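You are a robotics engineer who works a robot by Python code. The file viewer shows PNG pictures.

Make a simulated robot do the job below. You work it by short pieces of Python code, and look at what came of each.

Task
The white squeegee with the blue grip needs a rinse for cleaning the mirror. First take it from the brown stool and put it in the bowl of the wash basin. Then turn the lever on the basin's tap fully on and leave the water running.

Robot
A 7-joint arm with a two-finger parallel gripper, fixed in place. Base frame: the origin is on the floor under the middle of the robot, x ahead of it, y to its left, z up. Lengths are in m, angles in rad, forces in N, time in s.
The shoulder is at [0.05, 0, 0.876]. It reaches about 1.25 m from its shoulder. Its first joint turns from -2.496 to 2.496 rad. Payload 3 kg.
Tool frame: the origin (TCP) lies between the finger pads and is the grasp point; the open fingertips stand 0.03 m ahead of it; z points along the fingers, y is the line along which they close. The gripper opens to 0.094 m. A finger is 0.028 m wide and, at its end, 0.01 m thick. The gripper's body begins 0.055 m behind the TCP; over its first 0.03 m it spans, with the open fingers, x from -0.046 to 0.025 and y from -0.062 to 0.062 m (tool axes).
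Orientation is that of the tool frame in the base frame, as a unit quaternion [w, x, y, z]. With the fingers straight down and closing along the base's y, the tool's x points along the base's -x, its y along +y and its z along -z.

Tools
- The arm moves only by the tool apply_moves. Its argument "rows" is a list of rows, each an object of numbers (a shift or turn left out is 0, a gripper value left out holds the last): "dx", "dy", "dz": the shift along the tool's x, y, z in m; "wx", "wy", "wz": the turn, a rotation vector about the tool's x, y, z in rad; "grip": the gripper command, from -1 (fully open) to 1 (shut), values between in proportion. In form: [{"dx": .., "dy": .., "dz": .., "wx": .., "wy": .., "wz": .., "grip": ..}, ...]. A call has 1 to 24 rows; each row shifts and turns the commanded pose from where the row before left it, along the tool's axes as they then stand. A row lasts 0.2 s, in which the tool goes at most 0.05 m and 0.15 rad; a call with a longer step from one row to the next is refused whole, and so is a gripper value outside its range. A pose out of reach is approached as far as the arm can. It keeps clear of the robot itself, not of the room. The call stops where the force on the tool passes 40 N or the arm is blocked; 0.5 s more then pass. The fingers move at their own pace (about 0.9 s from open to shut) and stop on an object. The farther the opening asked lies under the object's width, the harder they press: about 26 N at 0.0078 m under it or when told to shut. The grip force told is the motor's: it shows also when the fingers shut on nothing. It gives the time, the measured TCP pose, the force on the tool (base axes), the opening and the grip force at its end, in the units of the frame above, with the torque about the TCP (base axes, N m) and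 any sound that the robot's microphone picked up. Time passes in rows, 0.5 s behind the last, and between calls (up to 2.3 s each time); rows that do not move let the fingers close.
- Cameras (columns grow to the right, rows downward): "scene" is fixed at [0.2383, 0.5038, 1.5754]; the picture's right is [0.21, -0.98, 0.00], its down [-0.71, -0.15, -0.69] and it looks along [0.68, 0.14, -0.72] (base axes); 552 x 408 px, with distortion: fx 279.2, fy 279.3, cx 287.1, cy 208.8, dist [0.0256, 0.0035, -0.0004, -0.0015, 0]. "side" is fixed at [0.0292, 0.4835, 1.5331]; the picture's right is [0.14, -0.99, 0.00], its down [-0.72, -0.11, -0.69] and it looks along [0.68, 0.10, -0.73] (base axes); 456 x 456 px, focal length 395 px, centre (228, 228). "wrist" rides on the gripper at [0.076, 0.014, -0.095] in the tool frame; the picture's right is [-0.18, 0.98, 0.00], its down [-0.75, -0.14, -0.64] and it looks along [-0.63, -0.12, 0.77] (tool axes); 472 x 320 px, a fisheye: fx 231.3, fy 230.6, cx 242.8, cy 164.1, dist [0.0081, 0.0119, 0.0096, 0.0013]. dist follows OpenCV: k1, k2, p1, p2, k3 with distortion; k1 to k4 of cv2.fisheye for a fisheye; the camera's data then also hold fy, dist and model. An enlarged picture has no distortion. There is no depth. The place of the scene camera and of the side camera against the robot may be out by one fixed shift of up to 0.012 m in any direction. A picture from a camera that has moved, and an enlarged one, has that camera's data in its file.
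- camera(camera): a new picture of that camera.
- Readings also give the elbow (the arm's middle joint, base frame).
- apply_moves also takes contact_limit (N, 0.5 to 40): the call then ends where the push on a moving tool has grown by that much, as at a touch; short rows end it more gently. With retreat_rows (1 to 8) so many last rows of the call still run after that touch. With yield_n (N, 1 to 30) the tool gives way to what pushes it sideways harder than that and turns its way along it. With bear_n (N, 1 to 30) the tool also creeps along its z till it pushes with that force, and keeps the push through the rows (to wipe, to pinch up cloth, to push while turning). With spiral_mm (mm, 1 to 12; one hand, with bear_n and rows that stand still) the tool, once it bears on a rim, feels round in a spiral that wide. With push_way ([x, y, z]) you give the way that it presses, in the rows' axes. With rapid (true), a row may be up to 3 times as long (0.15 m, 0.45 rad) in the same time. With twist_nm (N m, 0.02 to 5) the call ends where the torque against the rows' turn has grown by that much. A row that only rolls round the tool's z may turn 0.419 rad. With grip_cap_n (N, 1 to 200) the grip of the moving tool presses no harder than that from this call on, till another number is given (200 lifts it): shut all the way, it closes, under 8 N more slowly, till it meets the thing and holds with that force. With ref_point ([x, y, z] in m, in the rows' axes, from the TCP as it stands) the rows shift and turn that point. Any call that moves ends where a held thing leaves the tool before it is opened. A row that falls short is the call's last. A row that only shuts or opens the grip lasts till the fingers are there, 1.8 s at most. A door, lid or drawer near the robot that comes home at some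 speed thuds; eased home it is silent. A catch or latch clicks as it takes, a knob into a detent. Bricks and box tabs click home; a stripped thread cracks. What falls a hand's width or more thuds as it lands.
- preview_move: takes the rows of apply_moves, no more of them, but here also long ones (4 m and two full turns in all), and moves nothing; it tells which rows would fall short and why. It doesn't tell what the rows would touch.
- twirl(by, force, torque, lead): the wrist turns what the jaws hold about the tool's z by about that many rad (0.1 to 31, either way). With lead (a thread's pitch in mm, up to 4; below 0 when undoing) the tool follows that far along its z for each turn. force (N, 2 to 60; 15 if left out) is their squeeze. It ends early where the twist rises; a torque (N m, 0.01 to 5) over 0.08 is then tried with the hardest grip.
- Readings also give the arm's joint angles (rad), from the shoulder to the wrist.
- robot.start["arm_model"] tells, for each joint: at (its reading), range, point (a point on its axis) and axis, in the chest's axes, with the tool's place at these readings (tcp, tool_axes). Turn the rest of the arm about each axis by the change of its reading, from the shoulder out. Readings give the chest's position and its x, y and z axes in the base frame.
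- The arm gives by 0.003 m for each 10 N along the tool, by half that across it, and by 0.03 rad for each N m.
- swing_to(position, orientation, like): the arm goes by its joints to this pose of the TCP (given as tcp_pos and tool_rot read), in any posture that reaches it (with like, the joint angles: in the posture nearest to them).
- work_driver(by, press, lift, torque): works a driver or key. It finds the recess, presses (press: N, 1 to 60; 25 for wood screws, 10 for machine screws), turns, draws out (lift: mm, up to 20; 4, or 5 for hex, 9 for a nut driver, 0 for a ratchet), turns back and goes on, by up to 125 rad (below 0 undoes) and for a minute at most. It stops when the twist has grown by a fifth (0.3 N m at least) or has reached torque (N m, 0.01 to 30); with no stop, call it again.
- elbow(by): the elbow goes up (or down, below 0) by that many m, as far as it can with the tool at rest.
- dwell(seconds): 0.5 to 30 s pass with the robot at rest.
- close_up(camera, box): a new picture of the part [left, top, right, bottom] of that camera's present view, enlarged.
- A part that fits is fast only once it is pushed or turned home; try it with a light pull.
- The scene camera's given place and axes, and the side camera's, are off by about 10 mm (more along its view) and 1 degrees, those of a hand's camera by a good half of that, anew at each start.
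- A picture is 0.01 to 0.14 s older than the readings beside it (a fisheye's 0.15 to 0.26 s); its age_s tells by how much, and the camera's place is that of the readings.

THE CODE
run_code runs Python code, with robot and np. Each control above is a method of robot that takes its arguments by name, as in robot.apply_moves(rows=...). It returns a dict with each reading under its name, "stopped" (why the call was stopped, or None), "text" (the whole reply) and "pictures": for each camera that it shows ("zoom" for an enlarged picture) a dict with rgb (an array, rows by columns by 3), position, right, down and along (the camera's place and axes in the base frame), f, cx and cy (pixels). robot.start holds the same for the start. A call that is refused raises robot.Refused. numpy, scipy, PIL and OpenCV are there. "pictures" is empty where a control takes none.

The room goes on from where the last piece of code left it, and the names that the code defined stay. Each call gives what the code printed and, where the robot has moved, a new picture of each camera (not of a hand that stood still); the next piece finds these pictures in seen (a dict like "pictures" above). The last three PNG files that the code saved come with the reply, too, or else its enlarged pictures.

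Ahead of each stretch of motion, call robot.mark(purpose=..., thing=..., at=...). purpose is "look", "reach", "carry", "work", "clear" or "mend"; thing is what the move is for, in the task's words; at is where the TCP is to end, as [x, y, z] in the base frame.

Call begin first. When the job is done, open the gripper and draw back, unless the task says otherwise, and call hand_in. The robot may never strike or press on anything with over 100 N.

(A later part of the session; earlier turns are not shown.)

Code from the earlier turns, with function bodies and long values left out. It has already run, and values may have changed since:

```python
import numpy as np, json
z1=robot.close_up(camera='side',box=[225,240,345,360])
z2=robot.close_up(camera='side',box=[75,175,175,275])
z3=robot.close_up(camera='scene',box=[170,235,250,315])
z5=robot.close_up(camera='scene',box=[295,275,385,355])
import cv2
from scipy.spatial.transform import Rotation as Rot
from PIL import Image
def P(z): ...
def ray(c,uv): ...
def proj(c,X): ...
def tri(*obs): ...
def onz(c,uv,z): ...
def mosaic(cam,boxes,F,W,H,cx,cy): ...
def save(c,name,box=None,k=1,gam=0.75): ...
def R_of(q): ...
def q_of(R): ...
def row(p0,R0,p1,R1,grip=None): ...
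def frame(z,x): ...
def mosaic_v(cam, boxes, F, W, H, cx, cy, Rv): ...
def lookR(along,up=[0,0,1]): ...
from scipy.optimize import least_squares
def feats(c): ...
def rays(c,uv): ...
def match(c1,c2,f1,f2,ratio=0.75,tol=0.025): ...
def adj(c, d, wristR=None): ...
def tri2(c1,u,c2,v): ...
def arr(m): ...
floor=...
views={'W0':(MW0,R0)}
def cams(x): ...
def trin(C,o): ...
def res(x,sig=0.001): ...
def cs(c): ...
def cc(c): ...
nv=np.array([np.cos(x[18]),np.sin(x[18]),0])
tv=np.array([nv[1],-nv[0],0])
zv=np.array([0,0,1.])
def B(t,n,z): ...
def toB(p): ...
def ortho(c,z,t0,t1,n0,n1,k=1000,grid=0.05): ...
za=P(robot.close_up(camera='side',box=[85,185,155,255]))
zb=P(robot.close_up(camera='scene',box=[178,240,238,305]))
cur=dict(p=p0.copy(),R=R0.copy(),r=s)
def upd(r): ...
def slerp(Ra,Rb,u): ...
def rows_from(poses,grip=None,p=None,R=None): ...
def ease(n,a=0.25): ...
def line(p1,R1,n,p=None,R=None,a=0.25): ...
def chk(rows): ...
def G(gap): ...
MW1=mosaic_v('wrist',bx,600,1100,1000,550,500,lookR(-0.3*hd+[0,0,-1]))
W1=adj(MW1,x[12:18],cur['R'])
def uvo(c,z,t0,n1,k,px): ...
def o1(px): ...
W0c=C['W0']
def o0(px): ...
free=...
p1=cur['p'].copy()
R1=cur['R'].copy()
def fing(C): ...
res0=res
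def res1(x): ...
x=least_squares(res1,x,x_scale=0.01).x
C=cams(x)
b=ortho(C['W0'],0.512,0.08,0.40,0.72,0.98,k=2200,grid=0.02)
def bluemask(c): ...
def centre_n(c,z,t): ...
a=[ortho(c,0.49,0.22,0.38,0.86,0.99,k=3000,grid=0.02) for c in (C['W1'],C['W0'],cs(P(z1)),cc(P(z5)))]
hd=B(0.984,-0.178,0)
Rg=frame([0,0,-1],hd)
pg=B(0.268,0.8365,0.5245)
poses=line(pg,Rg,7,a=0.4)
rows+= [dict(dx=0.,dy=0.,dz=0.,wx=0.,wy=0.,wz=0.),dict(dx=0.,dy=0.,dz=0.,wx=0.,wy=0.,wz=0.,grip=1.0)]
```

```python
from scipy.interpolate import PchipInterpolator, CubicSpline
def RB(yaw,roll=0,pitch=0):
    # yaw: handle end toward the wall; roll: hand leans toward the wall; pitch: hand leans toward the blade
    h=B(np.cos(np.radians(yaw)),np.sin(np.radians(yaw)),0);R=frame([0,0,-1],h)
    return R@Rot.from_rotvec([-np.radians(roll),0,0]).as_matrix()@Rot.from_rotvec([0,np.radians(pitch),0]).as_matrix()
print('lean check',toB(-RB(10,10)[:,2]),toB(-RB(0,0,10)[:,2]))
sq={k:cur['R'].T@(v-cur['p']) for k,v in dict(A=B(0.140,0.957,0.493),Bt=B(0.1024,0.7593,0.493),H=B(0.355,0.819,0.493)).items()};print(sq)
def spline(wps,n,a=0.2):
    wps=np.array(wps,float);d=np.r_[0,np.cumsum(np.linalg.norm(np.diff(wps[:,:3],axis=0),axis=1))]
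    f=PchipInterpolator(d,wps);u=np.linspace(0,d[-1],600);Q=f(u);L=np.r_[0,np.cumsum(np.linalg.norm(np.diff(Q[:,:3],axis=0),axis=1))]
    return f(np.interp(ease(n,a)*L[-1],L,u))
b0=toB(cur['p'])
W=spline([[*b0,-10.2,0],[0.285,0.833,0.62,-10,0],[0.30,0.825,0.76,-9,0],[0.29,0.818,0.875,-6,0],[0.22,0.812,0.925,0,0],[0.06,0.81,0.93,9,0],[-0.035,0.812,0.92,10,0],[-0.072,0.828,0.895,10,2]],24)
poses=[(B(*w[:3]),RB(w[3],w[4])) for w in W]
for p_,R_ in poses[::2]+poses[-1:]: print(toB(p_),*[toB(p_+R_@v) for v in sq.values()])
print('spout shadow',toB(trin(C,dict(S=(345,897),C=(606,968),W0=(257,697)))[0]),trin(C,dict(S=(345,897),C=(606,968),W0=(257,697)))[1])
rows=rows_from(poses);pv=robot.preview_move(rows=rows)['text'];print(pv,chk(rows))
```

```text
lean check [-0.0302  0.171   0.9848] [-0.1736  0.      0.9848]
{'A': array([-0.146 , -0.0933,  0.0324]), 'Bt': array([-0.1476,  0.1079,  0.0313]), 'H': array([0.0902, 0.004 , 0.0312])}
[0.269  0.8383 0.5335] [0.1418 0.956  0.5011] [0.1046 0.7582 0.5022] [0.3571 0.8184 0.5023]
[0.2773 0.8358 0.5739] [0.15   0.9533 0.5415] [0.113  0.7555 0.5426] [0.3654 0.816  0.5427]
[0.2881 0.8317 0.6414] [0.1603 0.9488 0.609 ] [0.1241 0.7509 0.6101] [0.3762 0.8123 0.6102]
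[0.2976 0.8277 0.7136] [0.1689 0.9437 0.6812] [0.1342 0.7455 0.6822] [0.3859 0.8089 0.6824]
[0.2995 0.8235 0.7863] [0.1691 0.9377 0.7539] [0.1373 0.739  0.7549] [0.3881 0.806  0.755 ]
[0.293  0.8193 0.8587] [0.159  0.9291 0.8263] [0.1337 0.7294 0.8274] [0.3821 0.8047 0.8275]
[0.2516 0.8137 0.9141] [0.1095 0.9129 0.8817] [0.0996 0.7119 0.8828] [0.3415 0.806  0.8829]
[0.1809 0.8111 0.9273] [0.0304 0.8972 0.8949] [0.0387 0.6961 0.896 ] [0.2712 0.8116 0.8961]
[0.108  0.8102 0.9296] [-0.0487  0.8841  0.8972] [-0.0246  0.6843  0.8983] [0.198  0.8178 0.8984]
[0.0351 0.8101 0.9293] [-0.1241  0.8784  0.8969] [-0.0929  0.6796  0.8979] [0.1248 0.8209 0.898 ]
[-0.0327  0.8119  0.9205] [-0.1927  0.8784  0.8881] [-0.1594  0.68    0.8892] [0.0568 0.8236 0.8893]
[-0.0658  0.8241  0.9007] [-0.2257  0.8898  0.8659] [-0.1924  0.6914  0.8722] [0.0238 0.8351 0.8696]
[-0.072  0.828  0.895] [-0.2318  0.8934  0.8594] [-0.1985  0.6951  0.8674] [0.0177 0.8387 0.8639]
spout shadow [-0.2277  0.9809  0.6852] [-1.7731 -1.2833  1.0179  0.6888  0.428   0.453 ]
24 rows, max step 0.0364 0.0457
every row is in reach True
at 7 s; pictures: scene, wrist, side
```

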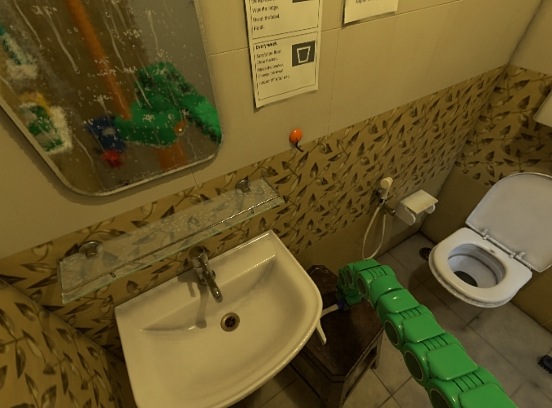

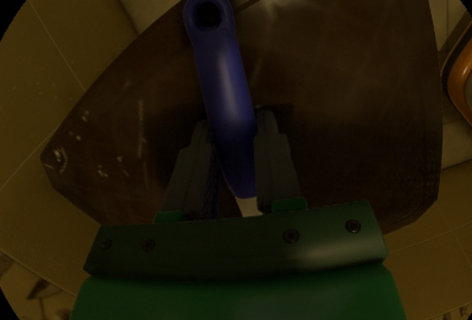

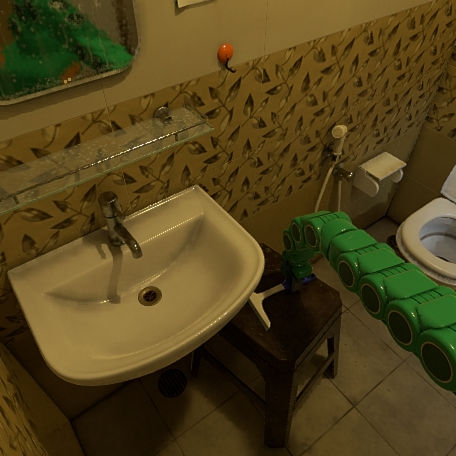

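```python
robot.mark(purpose='carry',thing='white squeegee with the blue grip, to the bowl of the wash basin',at=[float(v) for v in poses[-1][0]])
r=upd(robot.apply_moves(rows=rows));print(r['text'])
MS2=mosaic('side',[[x_,y,x_+120,y+120] for x_ in (20,130,240) for y in (60,170,280)],395*3,1368,1368,684,684)
MC2=mosaic('scene',[[x_,y,x_+130,y+96] for x_ in (100,220) for y in (140,226,312)],279.2*3,1656,1224,861,626)
save(MS2,'MS2.png',box=[60,300,1080,1200]);save(MC2,'MC2.png',box=[300,450,1050,1224])
```

```text
time: 12.1
tcp_pos: [0.5373, 0.6317, 0.8947]
tool_rot: [0.015, 0.953, -0.302, -0.003]
ft_force: [0.2, 0.1, -0.1]
torque: [-0.01, -0.07, 0.02]
finger_gap: 0.0263
grip_force: 25.6
joint angles: [-0.731, 0.384, -0.127, 0.131, 0.099, 0.494, -1.576]
elbow: [0.3936, 0.4295, 1.2304]
joints allow a turn about the tool's z of: [4.712, -1.571]
chest position: [-0.0007, -0.0002, 0.9618]
chest axes: [[1.0, 0.0004, -0.0001], [-0.0004, 1.0, -0.0001], [0.0001, 0.0001, 1.0]]
at 12 s; pictures: scene, wrist, side, MS2.png, MC2.png
```

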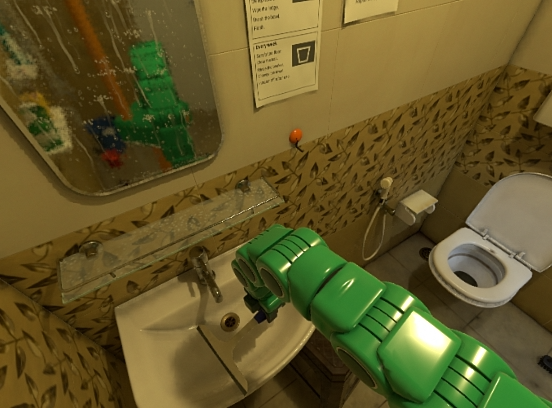

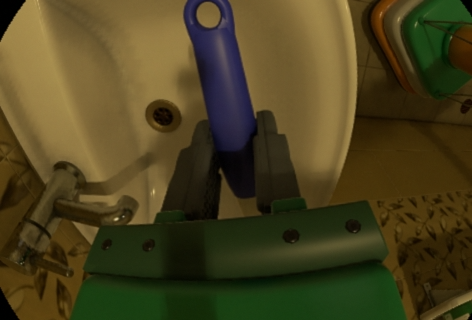

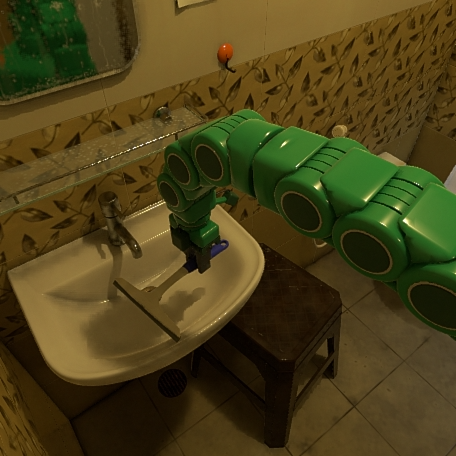

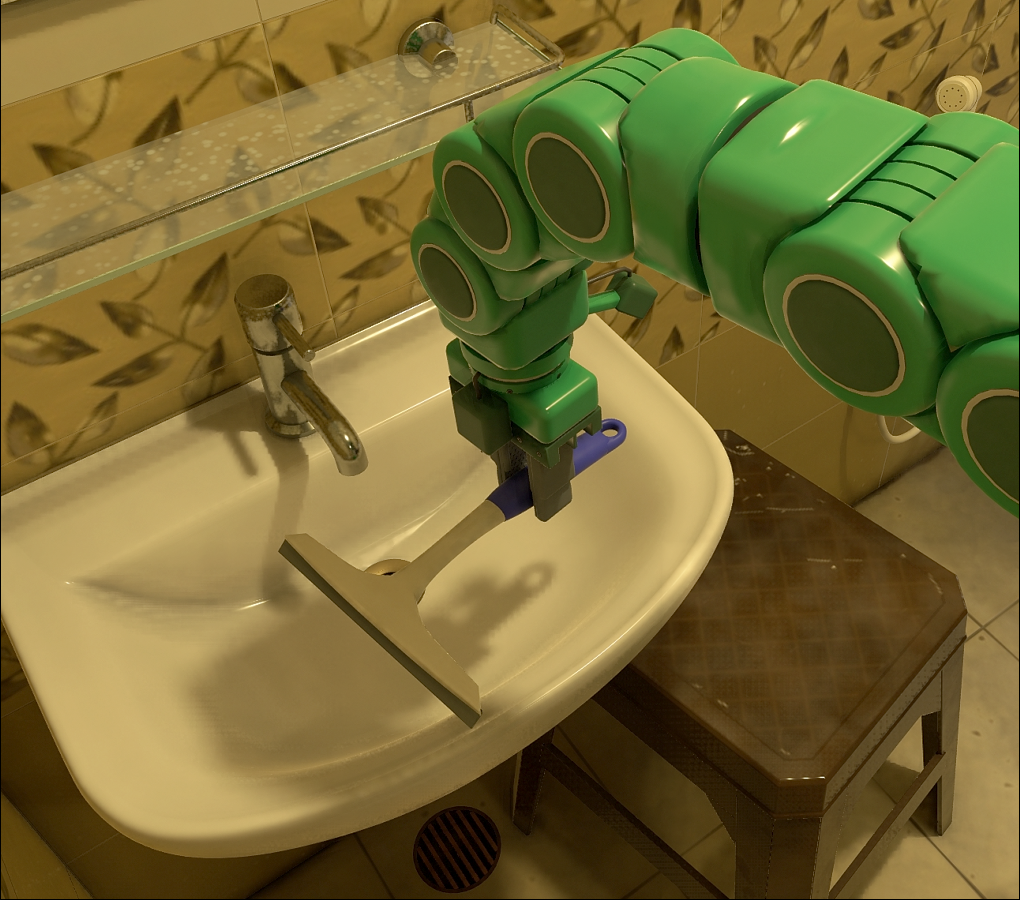

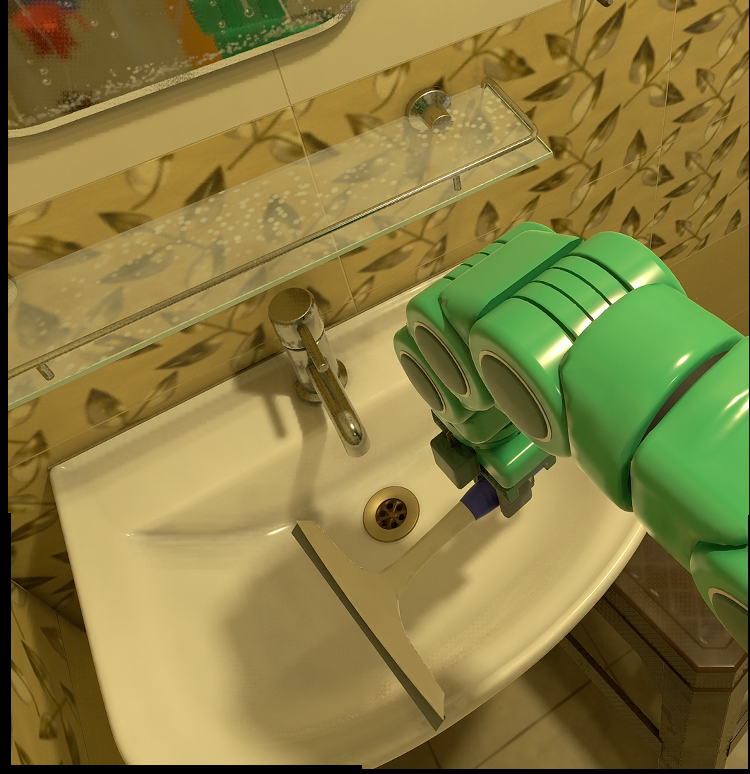

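```python
p2=cur['p'].copy();R2=cur['R'].copy()
bx=[[x_,y,x_+70,y+70] for x_ in (0,45,90) for y in (140,190,235)]+[[120,80,200,150]]
cw=seen['wrist'];tgt=B(-0.151,0.99,0.87)
MW2=mosaic_v('wrist',bx,900,1200,1200,600,500,lookR(tgt-cw['position']))
save(MW2,'MW2.png',gam=0.6)
S2,C2=cs(MS2),cc(MC2)
def t2(a,b):
    X_,e=tri((S2,(a[0]+60,a[1]+300)),(C2,(b[0]+300,b[1]+450)));return toB(X_),R2.T@(X_-p2),e
print('A rubber',t2((279,549),(292,532)))
print('B rubber',t2((471,729),(434,731)))
print('drum1',t2((448,283),(420,381)))
print('drum2',t2((475,207),(443,360)))
print('drum3',t2((567,187),(513,395)))
print('block low corner',t2((486,455),(458,488)))
```

```text
A rubber (array([-0.2345,  0.8904,  0.8592]), array([-0.1483, -0.093 ,  0.0321]), [0.0, 0.0])
B rubber (array([-0.1986,  0.6974,  0.8629]), array([-0.1473,  0.1033,  0.0344]), [0.0008, 0.0008])
drum1 (array([-0.1143,  0.8239,  1.0872]), array([-0.0411,  0.0006, -0.1927]), [0.0012, 0.0012])
drum2 (array([-0.1102,  0.7859,  1.1618]), array([-0.0435,  0.041 , -0.2661]), [0.0006, 0.0006])
drum3 (array([-0.0991,  0.7212,  1.2088]), array([-0.0439,  0.108 , -0.3111]), [0.0006, 0.0006])
block low corner (array([-0.1117,  0.8062,  0.9541]), array([-0.0421,  0.0145, -0.0592]), [0.0001, 0.0001])
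at 12 s; pictures: MW2.png
```

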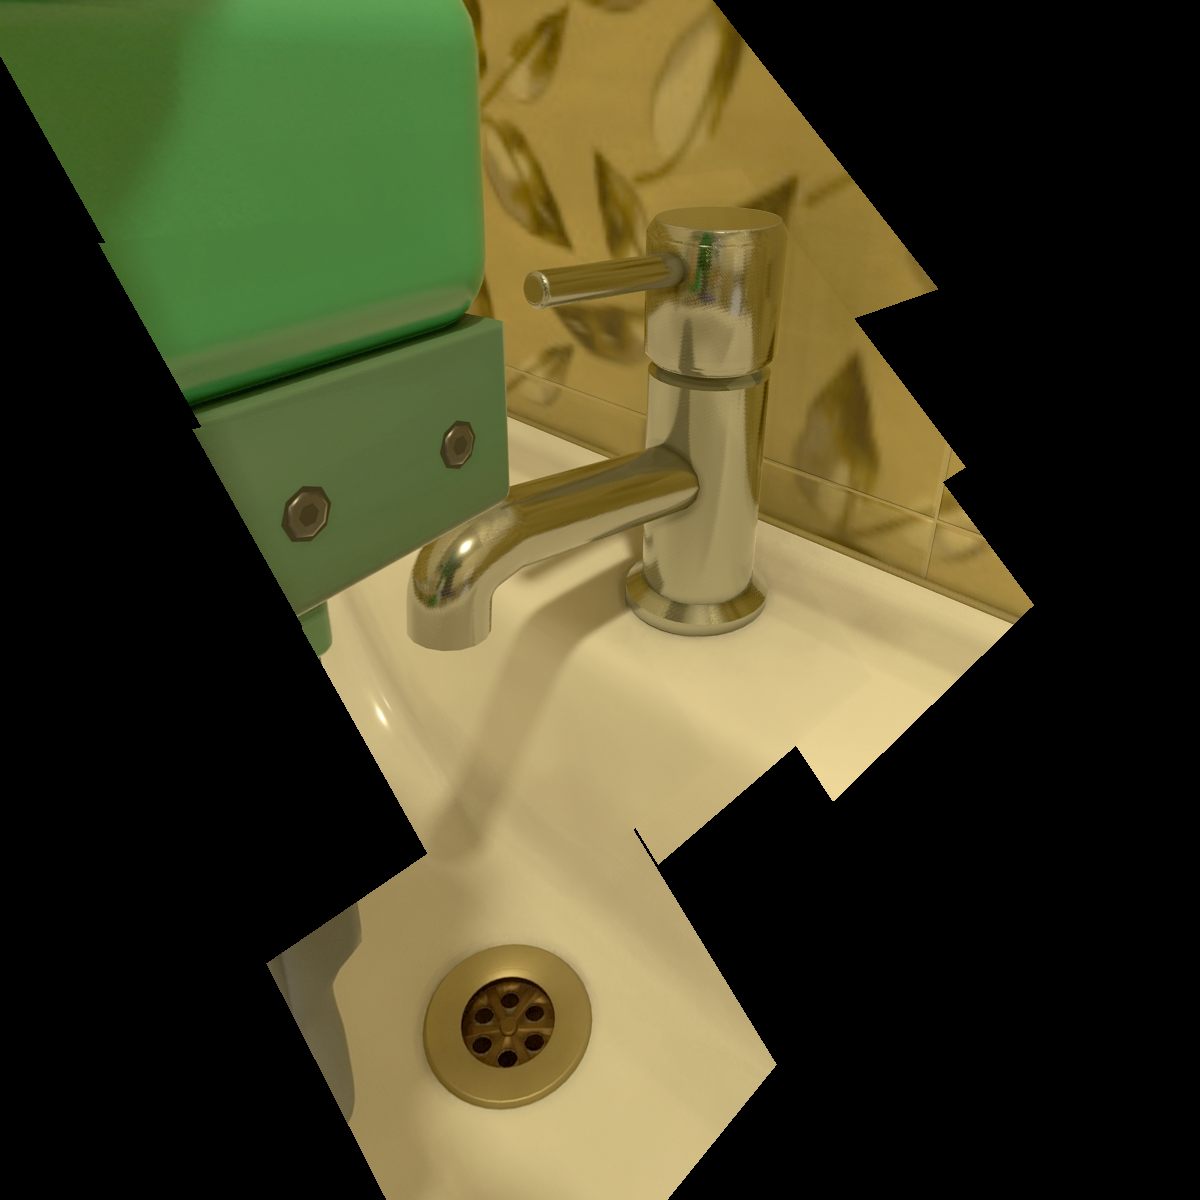

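```python
W2=adj(MW2,x[12:18],R2);Sa,Cb=cs(za),cc(zb)
def t3(a,b,w):
    X_,e=tri((Sa,(a[0]/2,a[1]/2)),(Cb,(b[0]/2,b[1]/2)),(W2,w));return toB(X_),e
print('lever tip',t3((497,437),(544,416),(535,288)))
print('lever root',t3((362,277),(456,252),(672,270)))
print('cap top',t3((292,157),(403,148),(717,219)))
print('spout end',[toB(tri((cs(P(z2)),(285,366)),(cc(P(z3)),(321,328)),(W2,(449,635)))[0])])
print('drain',toB(tri((C['S'],(450,888)),(C['C'],(691,964)),(W2,(508,1025)))[0]),tri((C['S'],(450,888)),(C['C'],(691,964)),(W2,(508,1025)))[1])
print('handle hole shadow',toB(tri((S2,(535+60,577+300)),(adj(seen['wrist'],x[12:18],R2),(196,50)))[0]))
# side profile of the tap on its mid-plane
def sideview(c,t,n0,n1,z0,z1,k=4000,grid=0.01,gam=0.65):
    N,Z=np.meshgrid(np.arange(n0,n1,1/k),np.arange(z1,z0,-1/k))
    X=t*tv+N[...,None]*nv+Z[...,None]*zv
    uv=proj(c,X.reshape(-1,3)).reshape(N.shape+(2,)).astype(np.float32)
    im=cv2.remap(c['rgb'],uv[...,0],uv[...,1],cv2.INTER_CUBIC);im=(255*(im/255.)**gam).astype(np.uint8);ov=im.copy()
    for n_ in np.arange(np.ceil(n0/grid)*grid,n1,grid):
        u=int(round((n_-n0)*k));cv2.line(ov,(u,0),(u,im.shape[0]),(0,255,255),1)
        for I in(im,ov):cv2.putText(I,f'{n_:.2f}',(u+2,12),0,0.35,(255,255,255),1)
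    for z in np.arange(np.ceil(z0/grid)*grid,z1,grid):
        v=int(round((z1-z)*k));cv2.line(ov,(0,v),(im.shape[1],v),(0,255,255),1)
        for I in(im,ov):cv2.putText(I,f'{z:.2f}',(2,v-2),0,0.35,(255,255,255),1)
    return cv2.addWeighted(im,0.75,ov,0.25,0)
Image.fromarray(sideview(W2,-0.155,0.89,1.10,0.79,0.99)).save('sv.png')
```

```text
lever tip (array([-0.1569,  0.9714,  0.9359]), [0.0006, 0.0005, 0.0002])
lever root (array([-0.1571,  1.0234,  0.9315]), [0.0003, 0.0003, 0.0005])
cap top (array([-0.1577,  1.0448,  0.9432]), [0.0004, 0.0005, 0.0002])
spout end [array([-0.1569,  0.9372,  0.8482])]
drain [-0.1506  0.9416  0.6767] [0.0007, 0.0008, 0.0012]
handle hole shadow [-0.0479  0.8775  0.682 ]
at 12 s; pictures: sv.png
```

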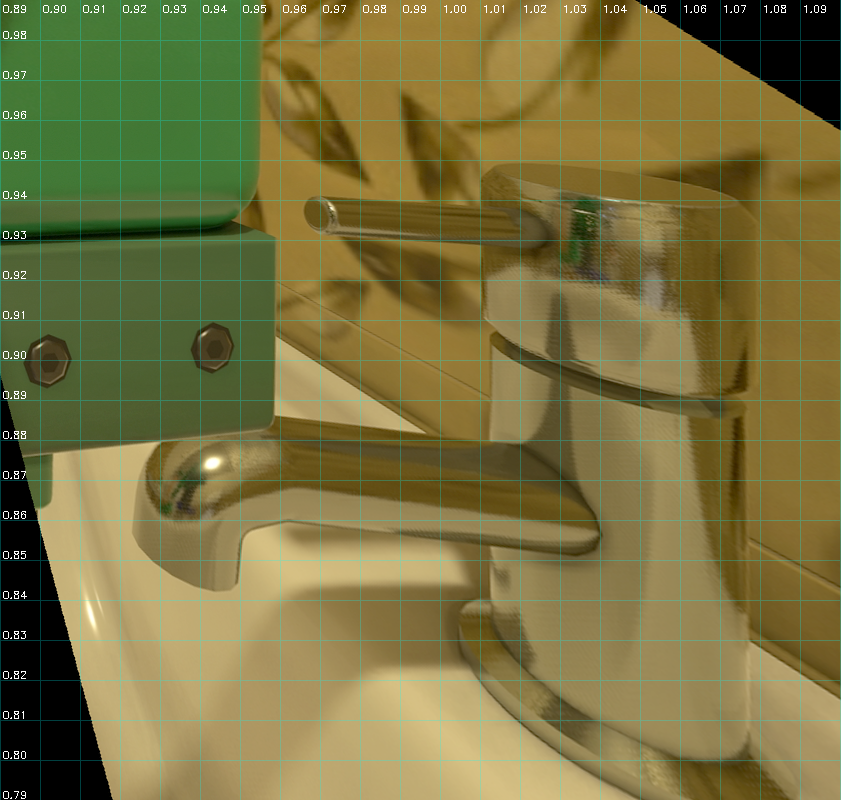

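```python
b0=toB(cur['p'])
W=spline([[*b0,10,2],[-0.073,0.86,0.878,10,5],[-0.074,0.887,0.85,10,8.5],[-0.074,0.894,0.828,10,10]],7,a=0.35)
poses=[(B(*w[:3]),RB(w[3],w[4])) for w in W]
for p_,R_ in poses: print(toB(p_),*[toB(p_+R_@v) for v in sq.values()])
rows=rows_from(poses)
pend=B(-0.074,0.898,0.735)
if chk(rows):
    robot.mark(purpose='carry',thing='white squeegee with the blue grip, into the bowl of the wash basin',at=[float(v) for v in B(-0.074,0.897,0.77)])
    r=upd(robot.apply_moves(rows=rows));print(r['text'])
    if r['stopped'] is None and np.linalg.norm(r['ft_force'])<3:
        pa=cur['p'].copy()
        rows=rows_from([(pa+(pend-pa)*u,RB(10,10)) for u in np.arange(1,21)/20])
        r=upd(robot.apply_moves(rows=rows,contact_limit=2.0));print(r['text']);print(toB(cur['p']))
zz=P(robot.close_up(camera='side',box=[60,180,270,390]));save(zz,'s.png',k=2,gam=0.65)
zz=P(robot.close_up(camera='scene',box=[150,250,330,400]));save(zz,'c.png',k=2,gam=0.65)
```

```text
[-0.0724  0.8326  0.8925] [-0.2322  0.8976  0.8561] [-0.1988  0.6994  0.8659] [0.0173 0.843  0.8615]
[-0.0727  0.8459  0.8866] [-0.2323  0.9102  0.8483] [-0.199   0.7122  0.8621] [0.0172 0.8557 0.8556]
[-0.0731  0.8622  0.8764] [-0.2325  0.9254  0.8357] [-0.1993  0.7279  0.8551] [0.0169 0.8711 0.8457]
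[-0.0737  0.8767  0.864 ] [-0.2329  0.9387  0.8205] [-0.1998  0.7418  0.846 ] [0.0165 0.8847 0.8335]
[-0.074   0.8878  0.8484] [-0.233   0.9485  0.8024] [-0.2001  0.7524  0.8336] [0.0163 0.8949 0.8181]
[-0.074   0.8927  0.8347] [-0.2328  0.9526  0.7871] [-0.2     0.7571  0.8218] [0.0164 0.8993 0.8045]
[-0.074  0.894  0.828] [-0.2328  0.9536  0.7799] [-0.2     0.7583  0.8159] [0.0164 0.9005 0.7979]
7 rows, max step 0.0192 0.0304
time: 13.4
tcp_pos: [0.5675, 0.6611, 0.8708]
tool_rot: [0.052, 0.951, -0.306, -0.017]
ft_force: [-0.8, 1.1, -0.1]
torque: [-0.03, -0.02, -0.01]
finger_gap: 0.0263
grip_force: 26.3
joint angles: [-0.838, 0.522, -0.047, -0.079, 0.002, 0.667, -1.588]
elbow: [0.4226, 0.4678, 1.1122]
out of reach, approached as far as the arm can: row 4 (row 4: joint 6 at its end (1 is at the shoulder); short by 0.009 m and 0.017 rad)
joints allow a turn about the tool's z of: [4.538, -1.396]
chest position: [-0.0007, -0.0002, 0.9618]
chest axes: [[1.0, 0.0004, -0.0001], [-0.0004, 1.0, -0.0001], [0.0001, 0.0001, 1.0]]
time: 14.1
tcp_pos: [0.5678, 0.6614, 0.8703]
tool_rot: [0.052, 0.951, -0.304, -0.018]
ft_force: [0.2, 0.3, -0.3]
torque: [-0.05, -0.02, 0.01]
finger_gap: 0.0263
grip_force: 26.2
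joint angles: [-0.838, 0.522, -0.047, -0.079, 0.002, 0.667, -1.588]
elbow: [0.4226, 0.4678, 1.1122]
out of reach, approached as far as the arm can: row 1 (row 1: joint 6 at its end (1 is at the shoulder); short by 0.007 m and 0.07 rad)
joints allow a turn about the tool's z of: [4.538, -1.396]
chest position: [-0.0007, -0.0002, 0.9618]
chest axes: [[1.0, 0.0004, -0.0001], [-0.0004, 1.0, -0.0001], [0.0001, 0.0001, 1.0]]
[-0.072   0.8687  0.8703]
at 14 s; pictures: scene, wrist, side, s.png, c.png
```

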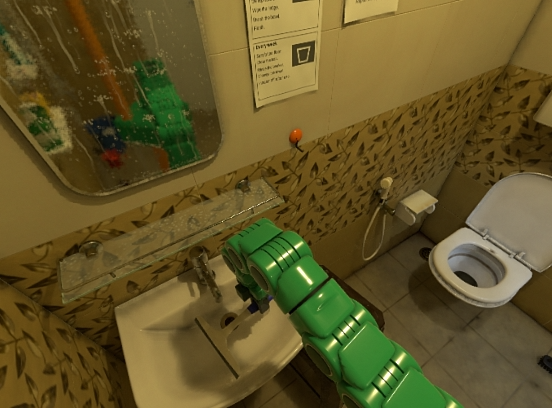

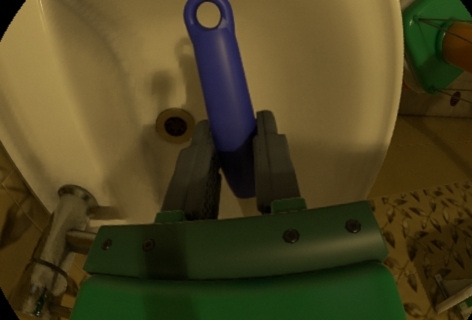

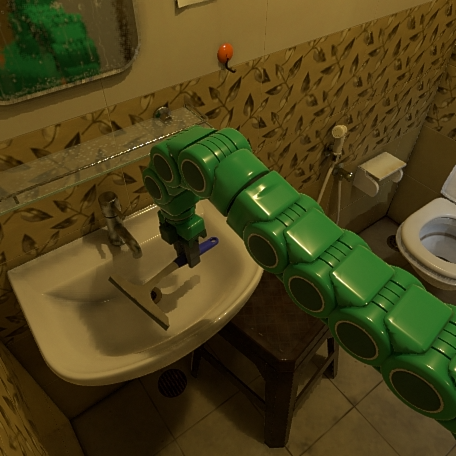

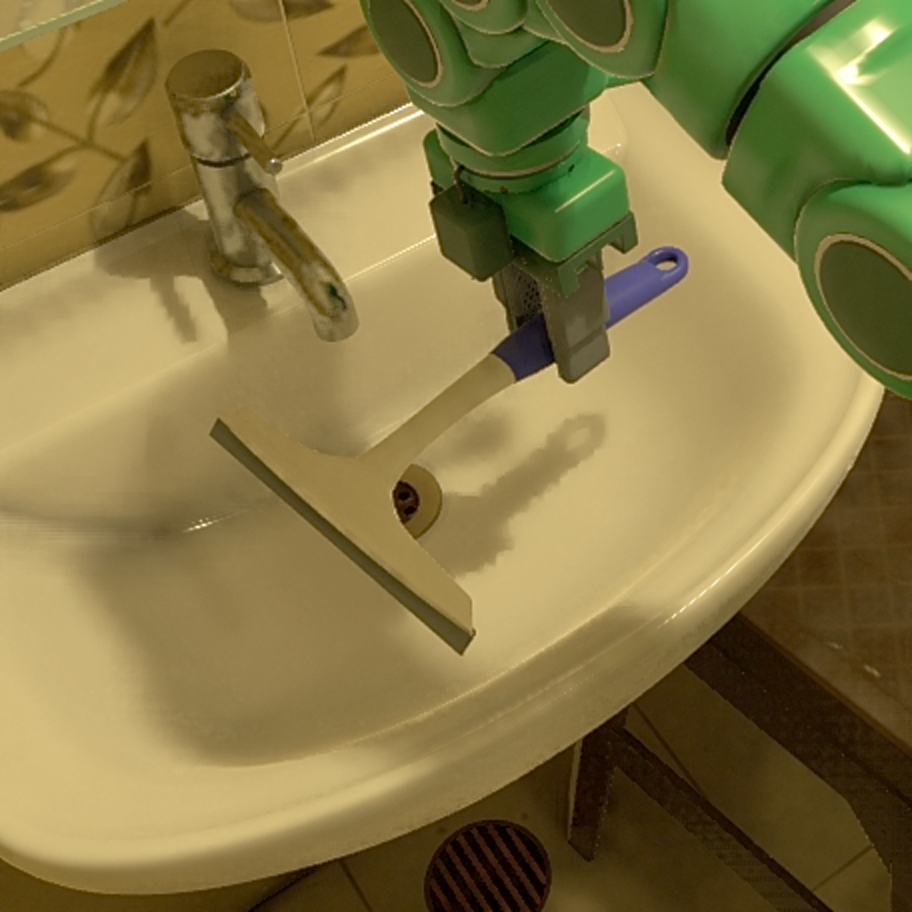

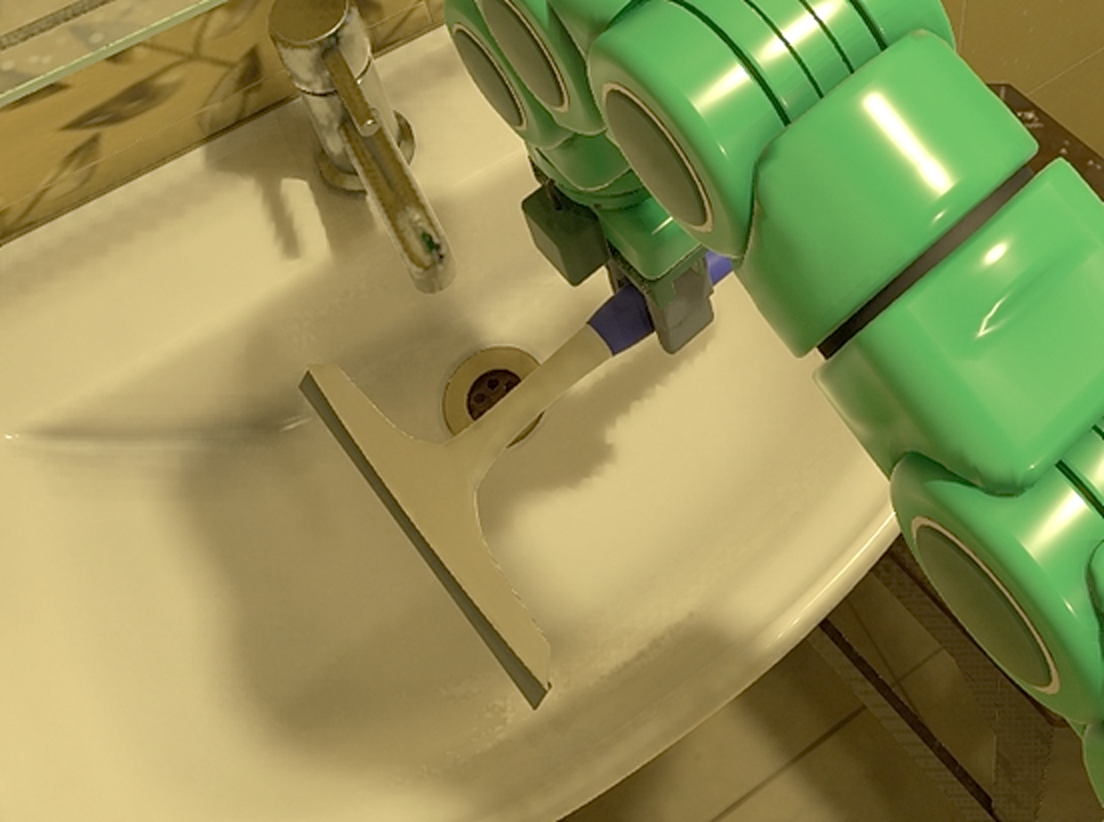

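```python
print(toB(cur['p']),toB(-cur['R'][:,2]),toB(cur['R'][:,0]))
for n_,z,yaw,roll,pitch in [(0.89,0.77,10,0,0),(0.89,0.77,10,3,0),(0.88,0.77,10,3,0),(0.88,0.77,10,0,0),(0.88,0.77,10,6,0),(0.89,0.75,10,0,0),(0.90,0.75,10,0,0),(0.90,0.75,15,-3,0),(0.87,0.77,10,6,0),(0.87,0.77,10,9,0)]:
    rows=rows_from(line(B(-0.074,n_,z),RB(yaw,roll,pitch),10))
    print(n_,z,yaw,roll,pitch,robot.preview_move(rows=rows)['text'][:230])
MS3=mosaic('side',[[x_,y,x_+120,y+120] for x_ in (20,130) for y in (170,280)],395*3,1368,1368,684,684)
MC3=mosaic('scene',[[x_,y,x_+130,y+96] for x_ in (100,220) for y in (226,312)],279.2*3,1656,1224,861,626)
MW3=mosaic_v('wrist',[[x_,y,x_+110,y+90] for x_ in (40,130,220,310) for y in (0,70,140)],500,1200,1200,600,600,lookR([-0.25*tv[0],-0.25*tv[1],-1],up=nv))
p3=cur['p'].copy();R3=cur['R'].copy()
S3,C3,W3=cs(MS3),cc(MC3),adj(MW3,x[12:18],R3)
a=[ortho(c,0.72,-0.38,0.08,0.68,1.02,k=1500,grid=0.05) for c in (S3,C3,W3)]
Image.fromarray(np.vstack([np.hstack(a[:2]),np.hstack([a[2],a[2]*0])])).save('o.png')
```

```text
[-0.072   0.8687  0.8703] [-0.0164  0.1087  0.9939] [ 0.985   0.1723 -0.0026]
0.89 0.77 10 0 0 every row is in reach
0.89 0.77 10 3 0 every row is in reach
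0.88 0.77 10 3 0 every row is in reach
0.88 0.77 10 0 0 every row is in reach
0.88 0.77 10 6 0 every row is in reach
0.89 0.75 10 0 0 every row is in reach
0.9 0.75 10 0 0 every row is in reach
0.9 0.75 15 -3 0 every row is in reach
0.87 0.77 10 6 0 every row is in reach
0.87 0.77 10 9 0 would fall short: row 7 (row 7: joint 6 at its end (1 is at the shoulder); short by 0.012 m and 0.0 rad; no clear posture reaches the last pose from here; it does with the tool turned by [0.209, -0.157, 0.0] rad about the base axe
at 14 s; pictures: scene, wrist, side, o.png
```

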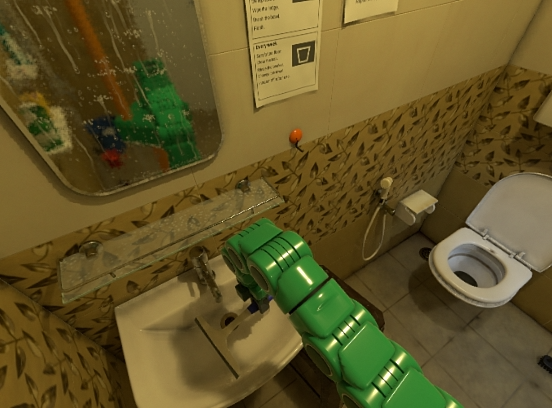

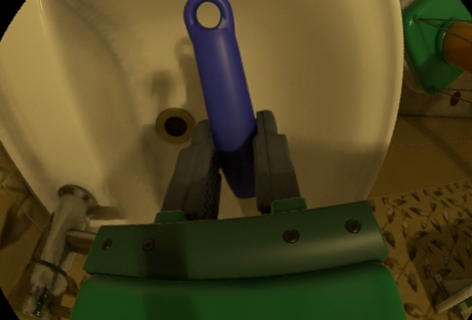

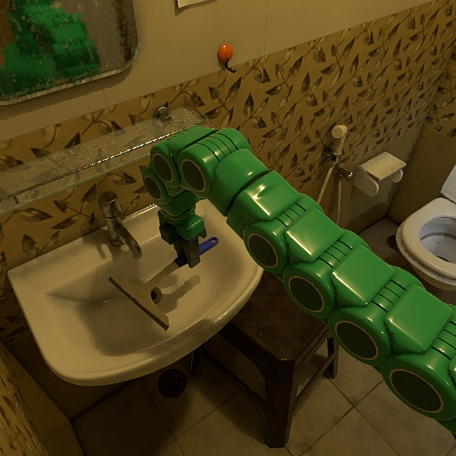

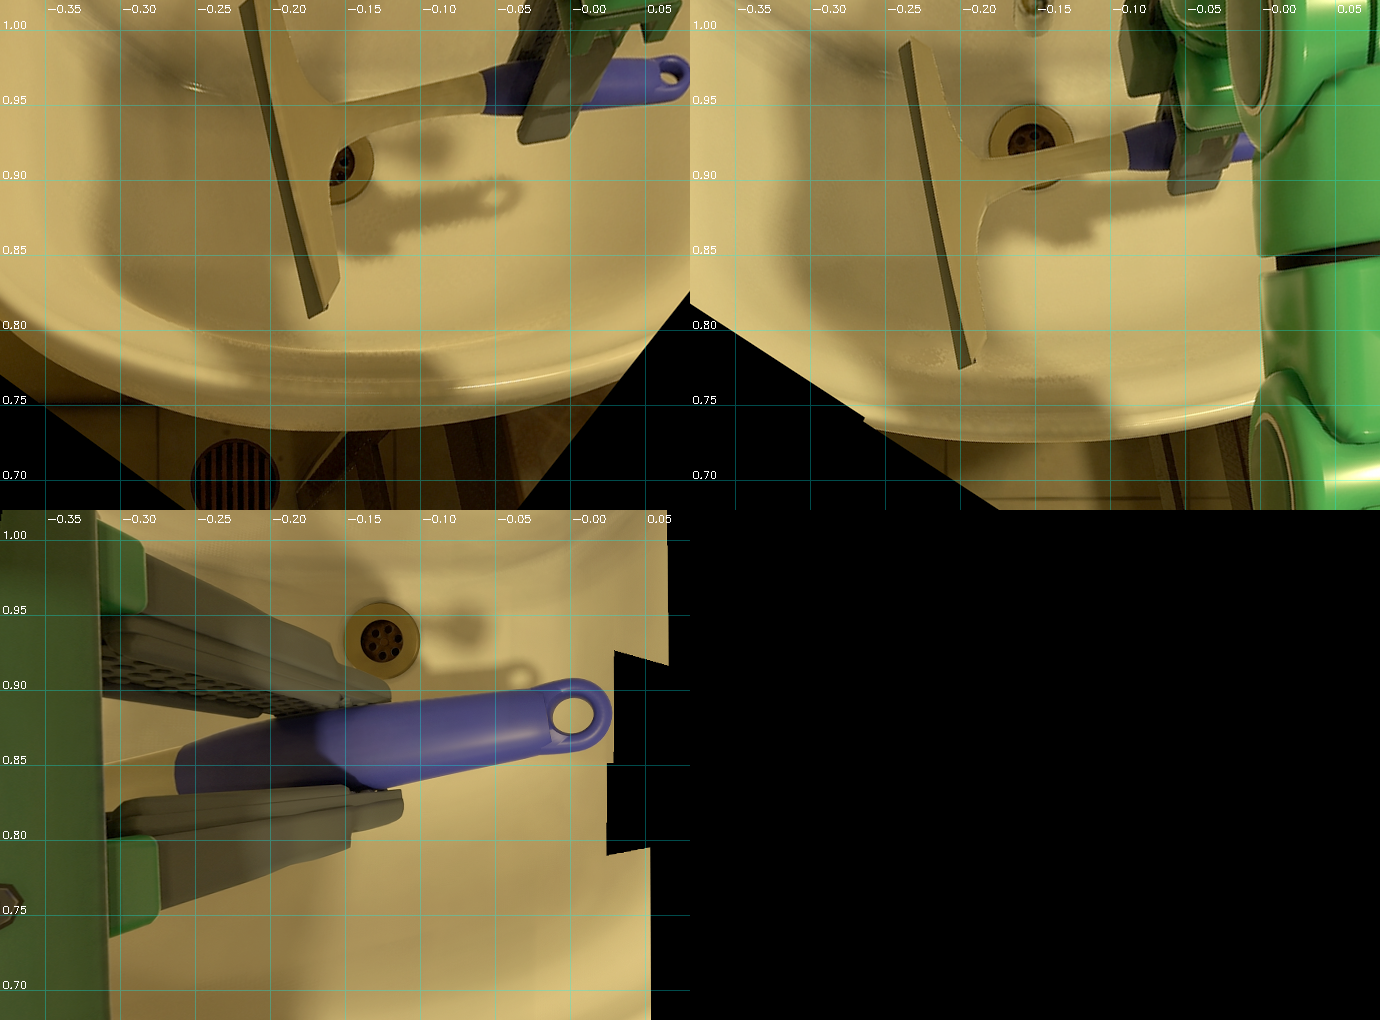

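```python
def oo(c,px): return (c,uvo(c,0.72,-0.38,1.02,1500,px))
print('hole shadow',toB(tri(oo(S3,(495,197)),oo(W3,(520,169)))[0]))
print('cam shadow',toB(tri(oo(S3,(425,147)),oo(W3,(462,118)))[0]))
print('corner',toB(tri(oo(S3,(392,255)),oo(C3,(400,243)))[0]))
print('notch',toB(tri(oo(S3,(395,232)),oo(C3,(405,221)))[0]))
for n_,yaw,roll in [(0.895,12,3),(0.895,12,4),(0.895,12,5),(0.89,12,5),(0.90,12,3),(0.90,12,2)]:
    b0=toB(cur['p'])
    W=spline([[*b0,10,6.3],[-0.073,0.5*(b0[1]+n_),0.853,11,0.5*(6.3+roll)-1.0],[-0.074,n_-0.006,0.825,yaw,roll-0.5],[-0.074,n_,0.79,yaw,roll],[-0.074,n_,0.73,yaw,roll]],20,a=0.01)
    poses=[(B(*w[:3]),RB(w[3],w[4])) for w in W]
    print(n_,yaw,roll,robot.preview_move(rows=rows_from(poses))['text'][:200])
```

```text
hole shadow [-0.0388  0.9114  0.6859]
cam shadow [-0.0852  0.9518  0.6783]
corner [-0.1101  0.8706  0.6859]
notch [-0.1071  0.8869  0.6846]
0.895 12 3 would fall short: row 10 (row 10: the arm can't take that pose from this posture; short by 0.007 m and 0.0 rad; no clear posture reaches the last pose from here; it does with the tool turned by [0.227
0.895 12 4 would fall short: row 7, 10 (row 7: the arm can't take that pose from this posture; short by 0.008 m and 0.0 rad; no clear posture reaches the last pose from here; it does with the tool turned by [0.2
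0.895 12 5 would fall short: row 3, 6, 9 (row 3: joint 6 at its end (1 is at the shoulder); short by 0.009 m and 0.0 rad; no clear posture reaches the last pose from here; it does with the tool turned by [0.227,
0.89 12 5 would fall short: row 7, 10 (row 7: the arm can't take that pose from this posture; short by 0.008 m and 0.0 rad; no clear posture reaches the last pose from here; it does with the tool turned by [0.2
0.9 12 3 would fall short: row 7, 9, 11 (row 7: the arm can't take that pose from this posture; short by 0.008 m and 0.0 rad; no clear posture reaches the last pose from here; it does with the tool turned by [
0.9 12 2 would fall short: row 10 (row 10: the arm can't take that pose from this posture; short by 0.008 m and 0.0 rad; no clear posture reaches the last pose from here; it does with the tool turned by [0.227
at 14 s; pictures: scene, wrist, side
```

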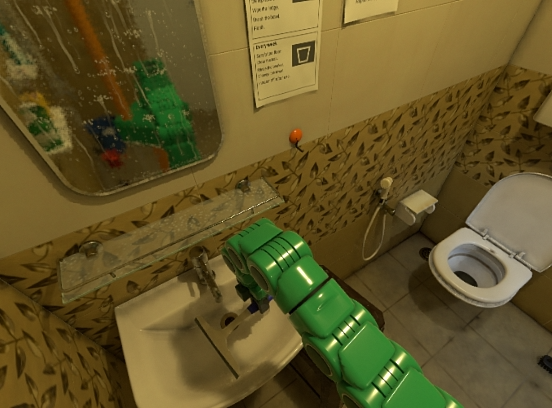

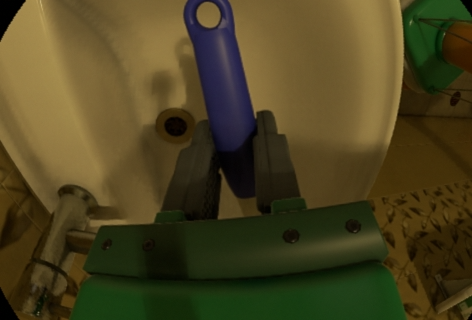

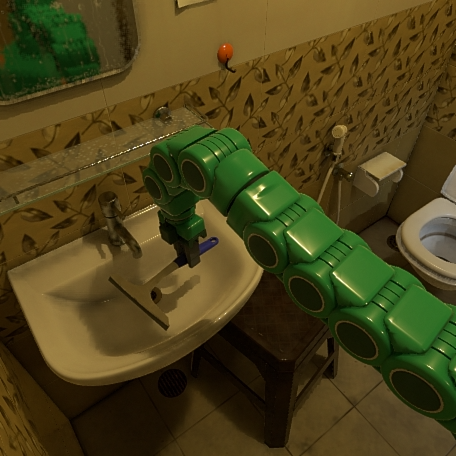

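```python
def plan(n_,yaw,r1,r2,t=-0.074):
    b0=toB(cur['p'])
    W1_=spline([[*b0,10,6.3],[-0.073,0.5*(b0[1]+n_)-0.004,0.853,11,0.4*6.3+0.6*r1],[t,n_-0.006,0.825,yaw,r1],[t,n_,0.805,yaw,r1]],6,a=0.35)
    A=[(B(*w[:3]),RB(w[3],w[4])) for w in W1_]
    Bp=[(B(t,n_,0.805-0.075*u),RB(yaw,r1+(r2-r1)*min(1,u*1.5))) for u in np.arange(1,17)/16]
    return A,Bp
for a_ in [(0.895,12,0,0),(0.895,12,0,2),(0.895,12,0,4),(0.89,12,0,4),(0.89,12,1,5),(0.885,10,1,6),(0.9,12,0,1),(0.9,14,-1,0)]:
    A,Bp=plan(*a_)
    print(a_,robot.preview_move(rows=rows_from(A+Bp))['text'][:160])
```

```text
(0.895, 12, 0, 0) every row is in reach
(0.895, 12, 0, 2) every row is in reach
(0.895, 12, 0, 4) would fall short: row 13, 15, 17 (row 13: the arm can't take that pose from this posture; short by 0.005 m and 0.0 rad; no clear posture reaches the last pose f
(0.89, 12, 0, 4) would fall short: row 16 (row 16: the arm can't take that pose from this posture; short by 0.004 m and 0.0 rad; no clear posture reaches the last pose from here
(0.89, 12, 1, 5) would fall short: row 14, 16 (row 14: the arm can't take that pose from this posture; short by 0.005 m and 0.0 rad; no clear posture reaches the last pose from 
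(0.885, 10, 1, 6) would fall short: row 15 (row 15: the arm can't take that pose from this posture; short by 0.005 m and 0.0 rad; no clear posture reaches the last pose from here
(0.9, 12, 0, 1) every row is in reach
(0.9, 14, -1, 0) every row is in reach
at 14 s; pictures: scene, wrist, side
```

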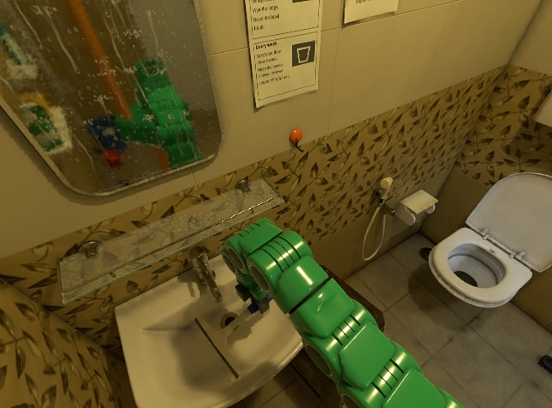

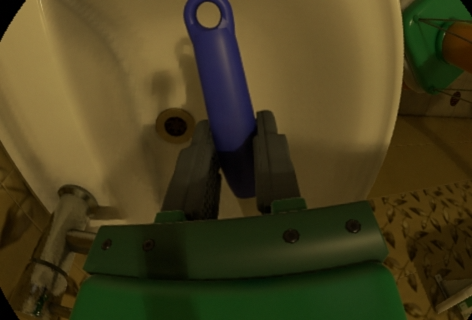

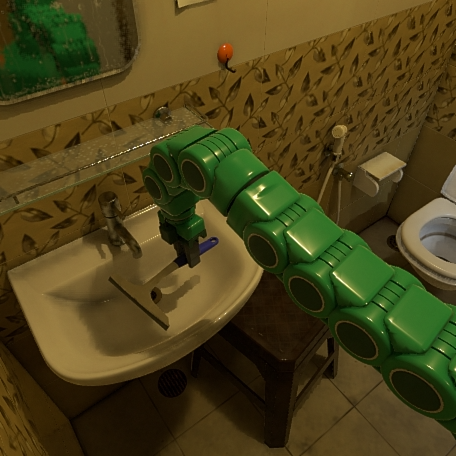

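```python
b0=toB(cur['p']);t_,n_=-0.076,0.90
W1_=spline([[*b0,10,6.3],[-0.074,0.882,0.856,10,2.5],[t_,n_-0.005,0.836,10,0.3],[t_,n_,0.82,10,0]],5,a=0.35)
A=[(B(*w[:3]),RB(w[3],w[4])) for w in W1_]
def Bpart(): 
    pa=cur['p'].copy();pe=B(t_,n_+0.002,0.725);return [(pa+(pe-pa)*u,RB(10,0)) for u in np.arange(1,20)/19]
for p_,R_ in A: print(toB(p_),*[toB(p_+R_@v) for v in sq.values()])
pv=robot.preview_move(rows=rows_from(A+[(B(t_,n_+0.002*u,0.82-0.095*u),RB(10,0)) for u in np.arange(1,20)/19]))['text'];print(pv)
if 'every row is in reach' in pv and chk(rows_from(A)):
    robot.mark(purpose='carry',thing='white squeegee with the blue grip, into the bowl of the wash basin',at=[float(v) for v in B(t_,n_,0.765)])
    r=upd(robot.apply_moves(rows=rows_from(A)));print(r['text'])
    if r['stopped'] is None and np.linalg.norm(r['ft_force'])<3 and 'out of reach' not in r['text']:
        r=upd(robot.apply_moves(rows=rows_from(Bpart()),contact_limit=2.5));print(r['text']);print(toB(cur['p']))
zz=P(robot.close_up(camera='side',box=[60,180,270,390]));save(zz,'s.png',k=2,gam=0.65)
zz=P(robot.close_up(camera='scene',box=[150,250,330,400]));save(zz,'c.png',k=2,gam=0.65)
```

```text
[-0.0727  0.8736  0.8656] [-0.2322  0.9371  0.8256] [-0.199   0.7395  0.8433] [0.0172 0.8828 0.8348]
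[-0.0743  0.8837  0.8538] [-0.2341  0.949   0.8179] [-0.2007  0.7507  0.8265] [0.0154 0.8943 0.8228]
[-0.0758  0.8925  0.841 ] [-0.2358  0.9587  0.8077] [-0.2024  0.7603  0.8108] [0.0138 0.9039 0.8098]
[-0.076   0.8984  0.8266] [-0.236   0.9649  0.7941] [-0.2027  0.7664  0.7954] [0.0135 0.9101 0.7954]
[-0.076  0.9    0.82 ] [-0.236   0.9665  0.7876] [-0.2027  0.7681  0.7887] [0.0135 0.9117 0.7888]
every row is in reach
5 rows, max step 0.0156 0.0455
time: 15.6
tcp_pos: [0.5883, 0.6873, 0.8186]
tool_rot: [0.0, 0.952, -0.305, 0.0]
ft_force: [0.2, -0.5, -1.0]
torque: [0.0, -0.04, 0.01]
finger_gap: 0.0263
grip_force: 25.9
joint angles: [-0.878, 0.538, -0.021, -0.065, -0.002, 0.595, -1.602]
elbow: [0.4236, 0.4748, 1.0798]
joints allow a turn about the tool's z of: [4.538, -1.396]
chest position: [-0.0007, -0.0002, 0.9618]
chest axes: [[1.0, 0.0004, -0.0001], [-0.0004, 1.0, -0.0001], [0.0001, 0.0001, 1.0]]
time: 18.3
tcp_pos: [0.5866, 0.6864, 0.7726]
tool_rot: [0.0, 0.953, -0.302, -0.001]
ft_force: [-0.1, 0.6, -0.6]
torque: [0.01, -0.03, 0.0]
finger_gap: 0.0263
grip_force: 26.4
joint angles: [-0.859, 0.548, -0.031, -0.045, -0.003, 0.562, -1.604]
elbow: [0.4278, 0.4719, 1.0571]
joints allow a turn about the tool's z of: [4.538, -1.396]
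chest position: [-0.0007, -0.0002, 0.9618]
chest axes: [[1.0, 0.0004, -0.0001], [-0.0004, 1.0, -0.0001], [0.0001, 0.0001, 1.0]]
stopped in row 11: the force on the tool changed by as much as was asked; the commanded pose now lies on the row's line, as far along as the tool got
[-0.0766  0.8997  0.7726]
at 18 s; pictures: scene, wrist, side, s.png, c.png
```

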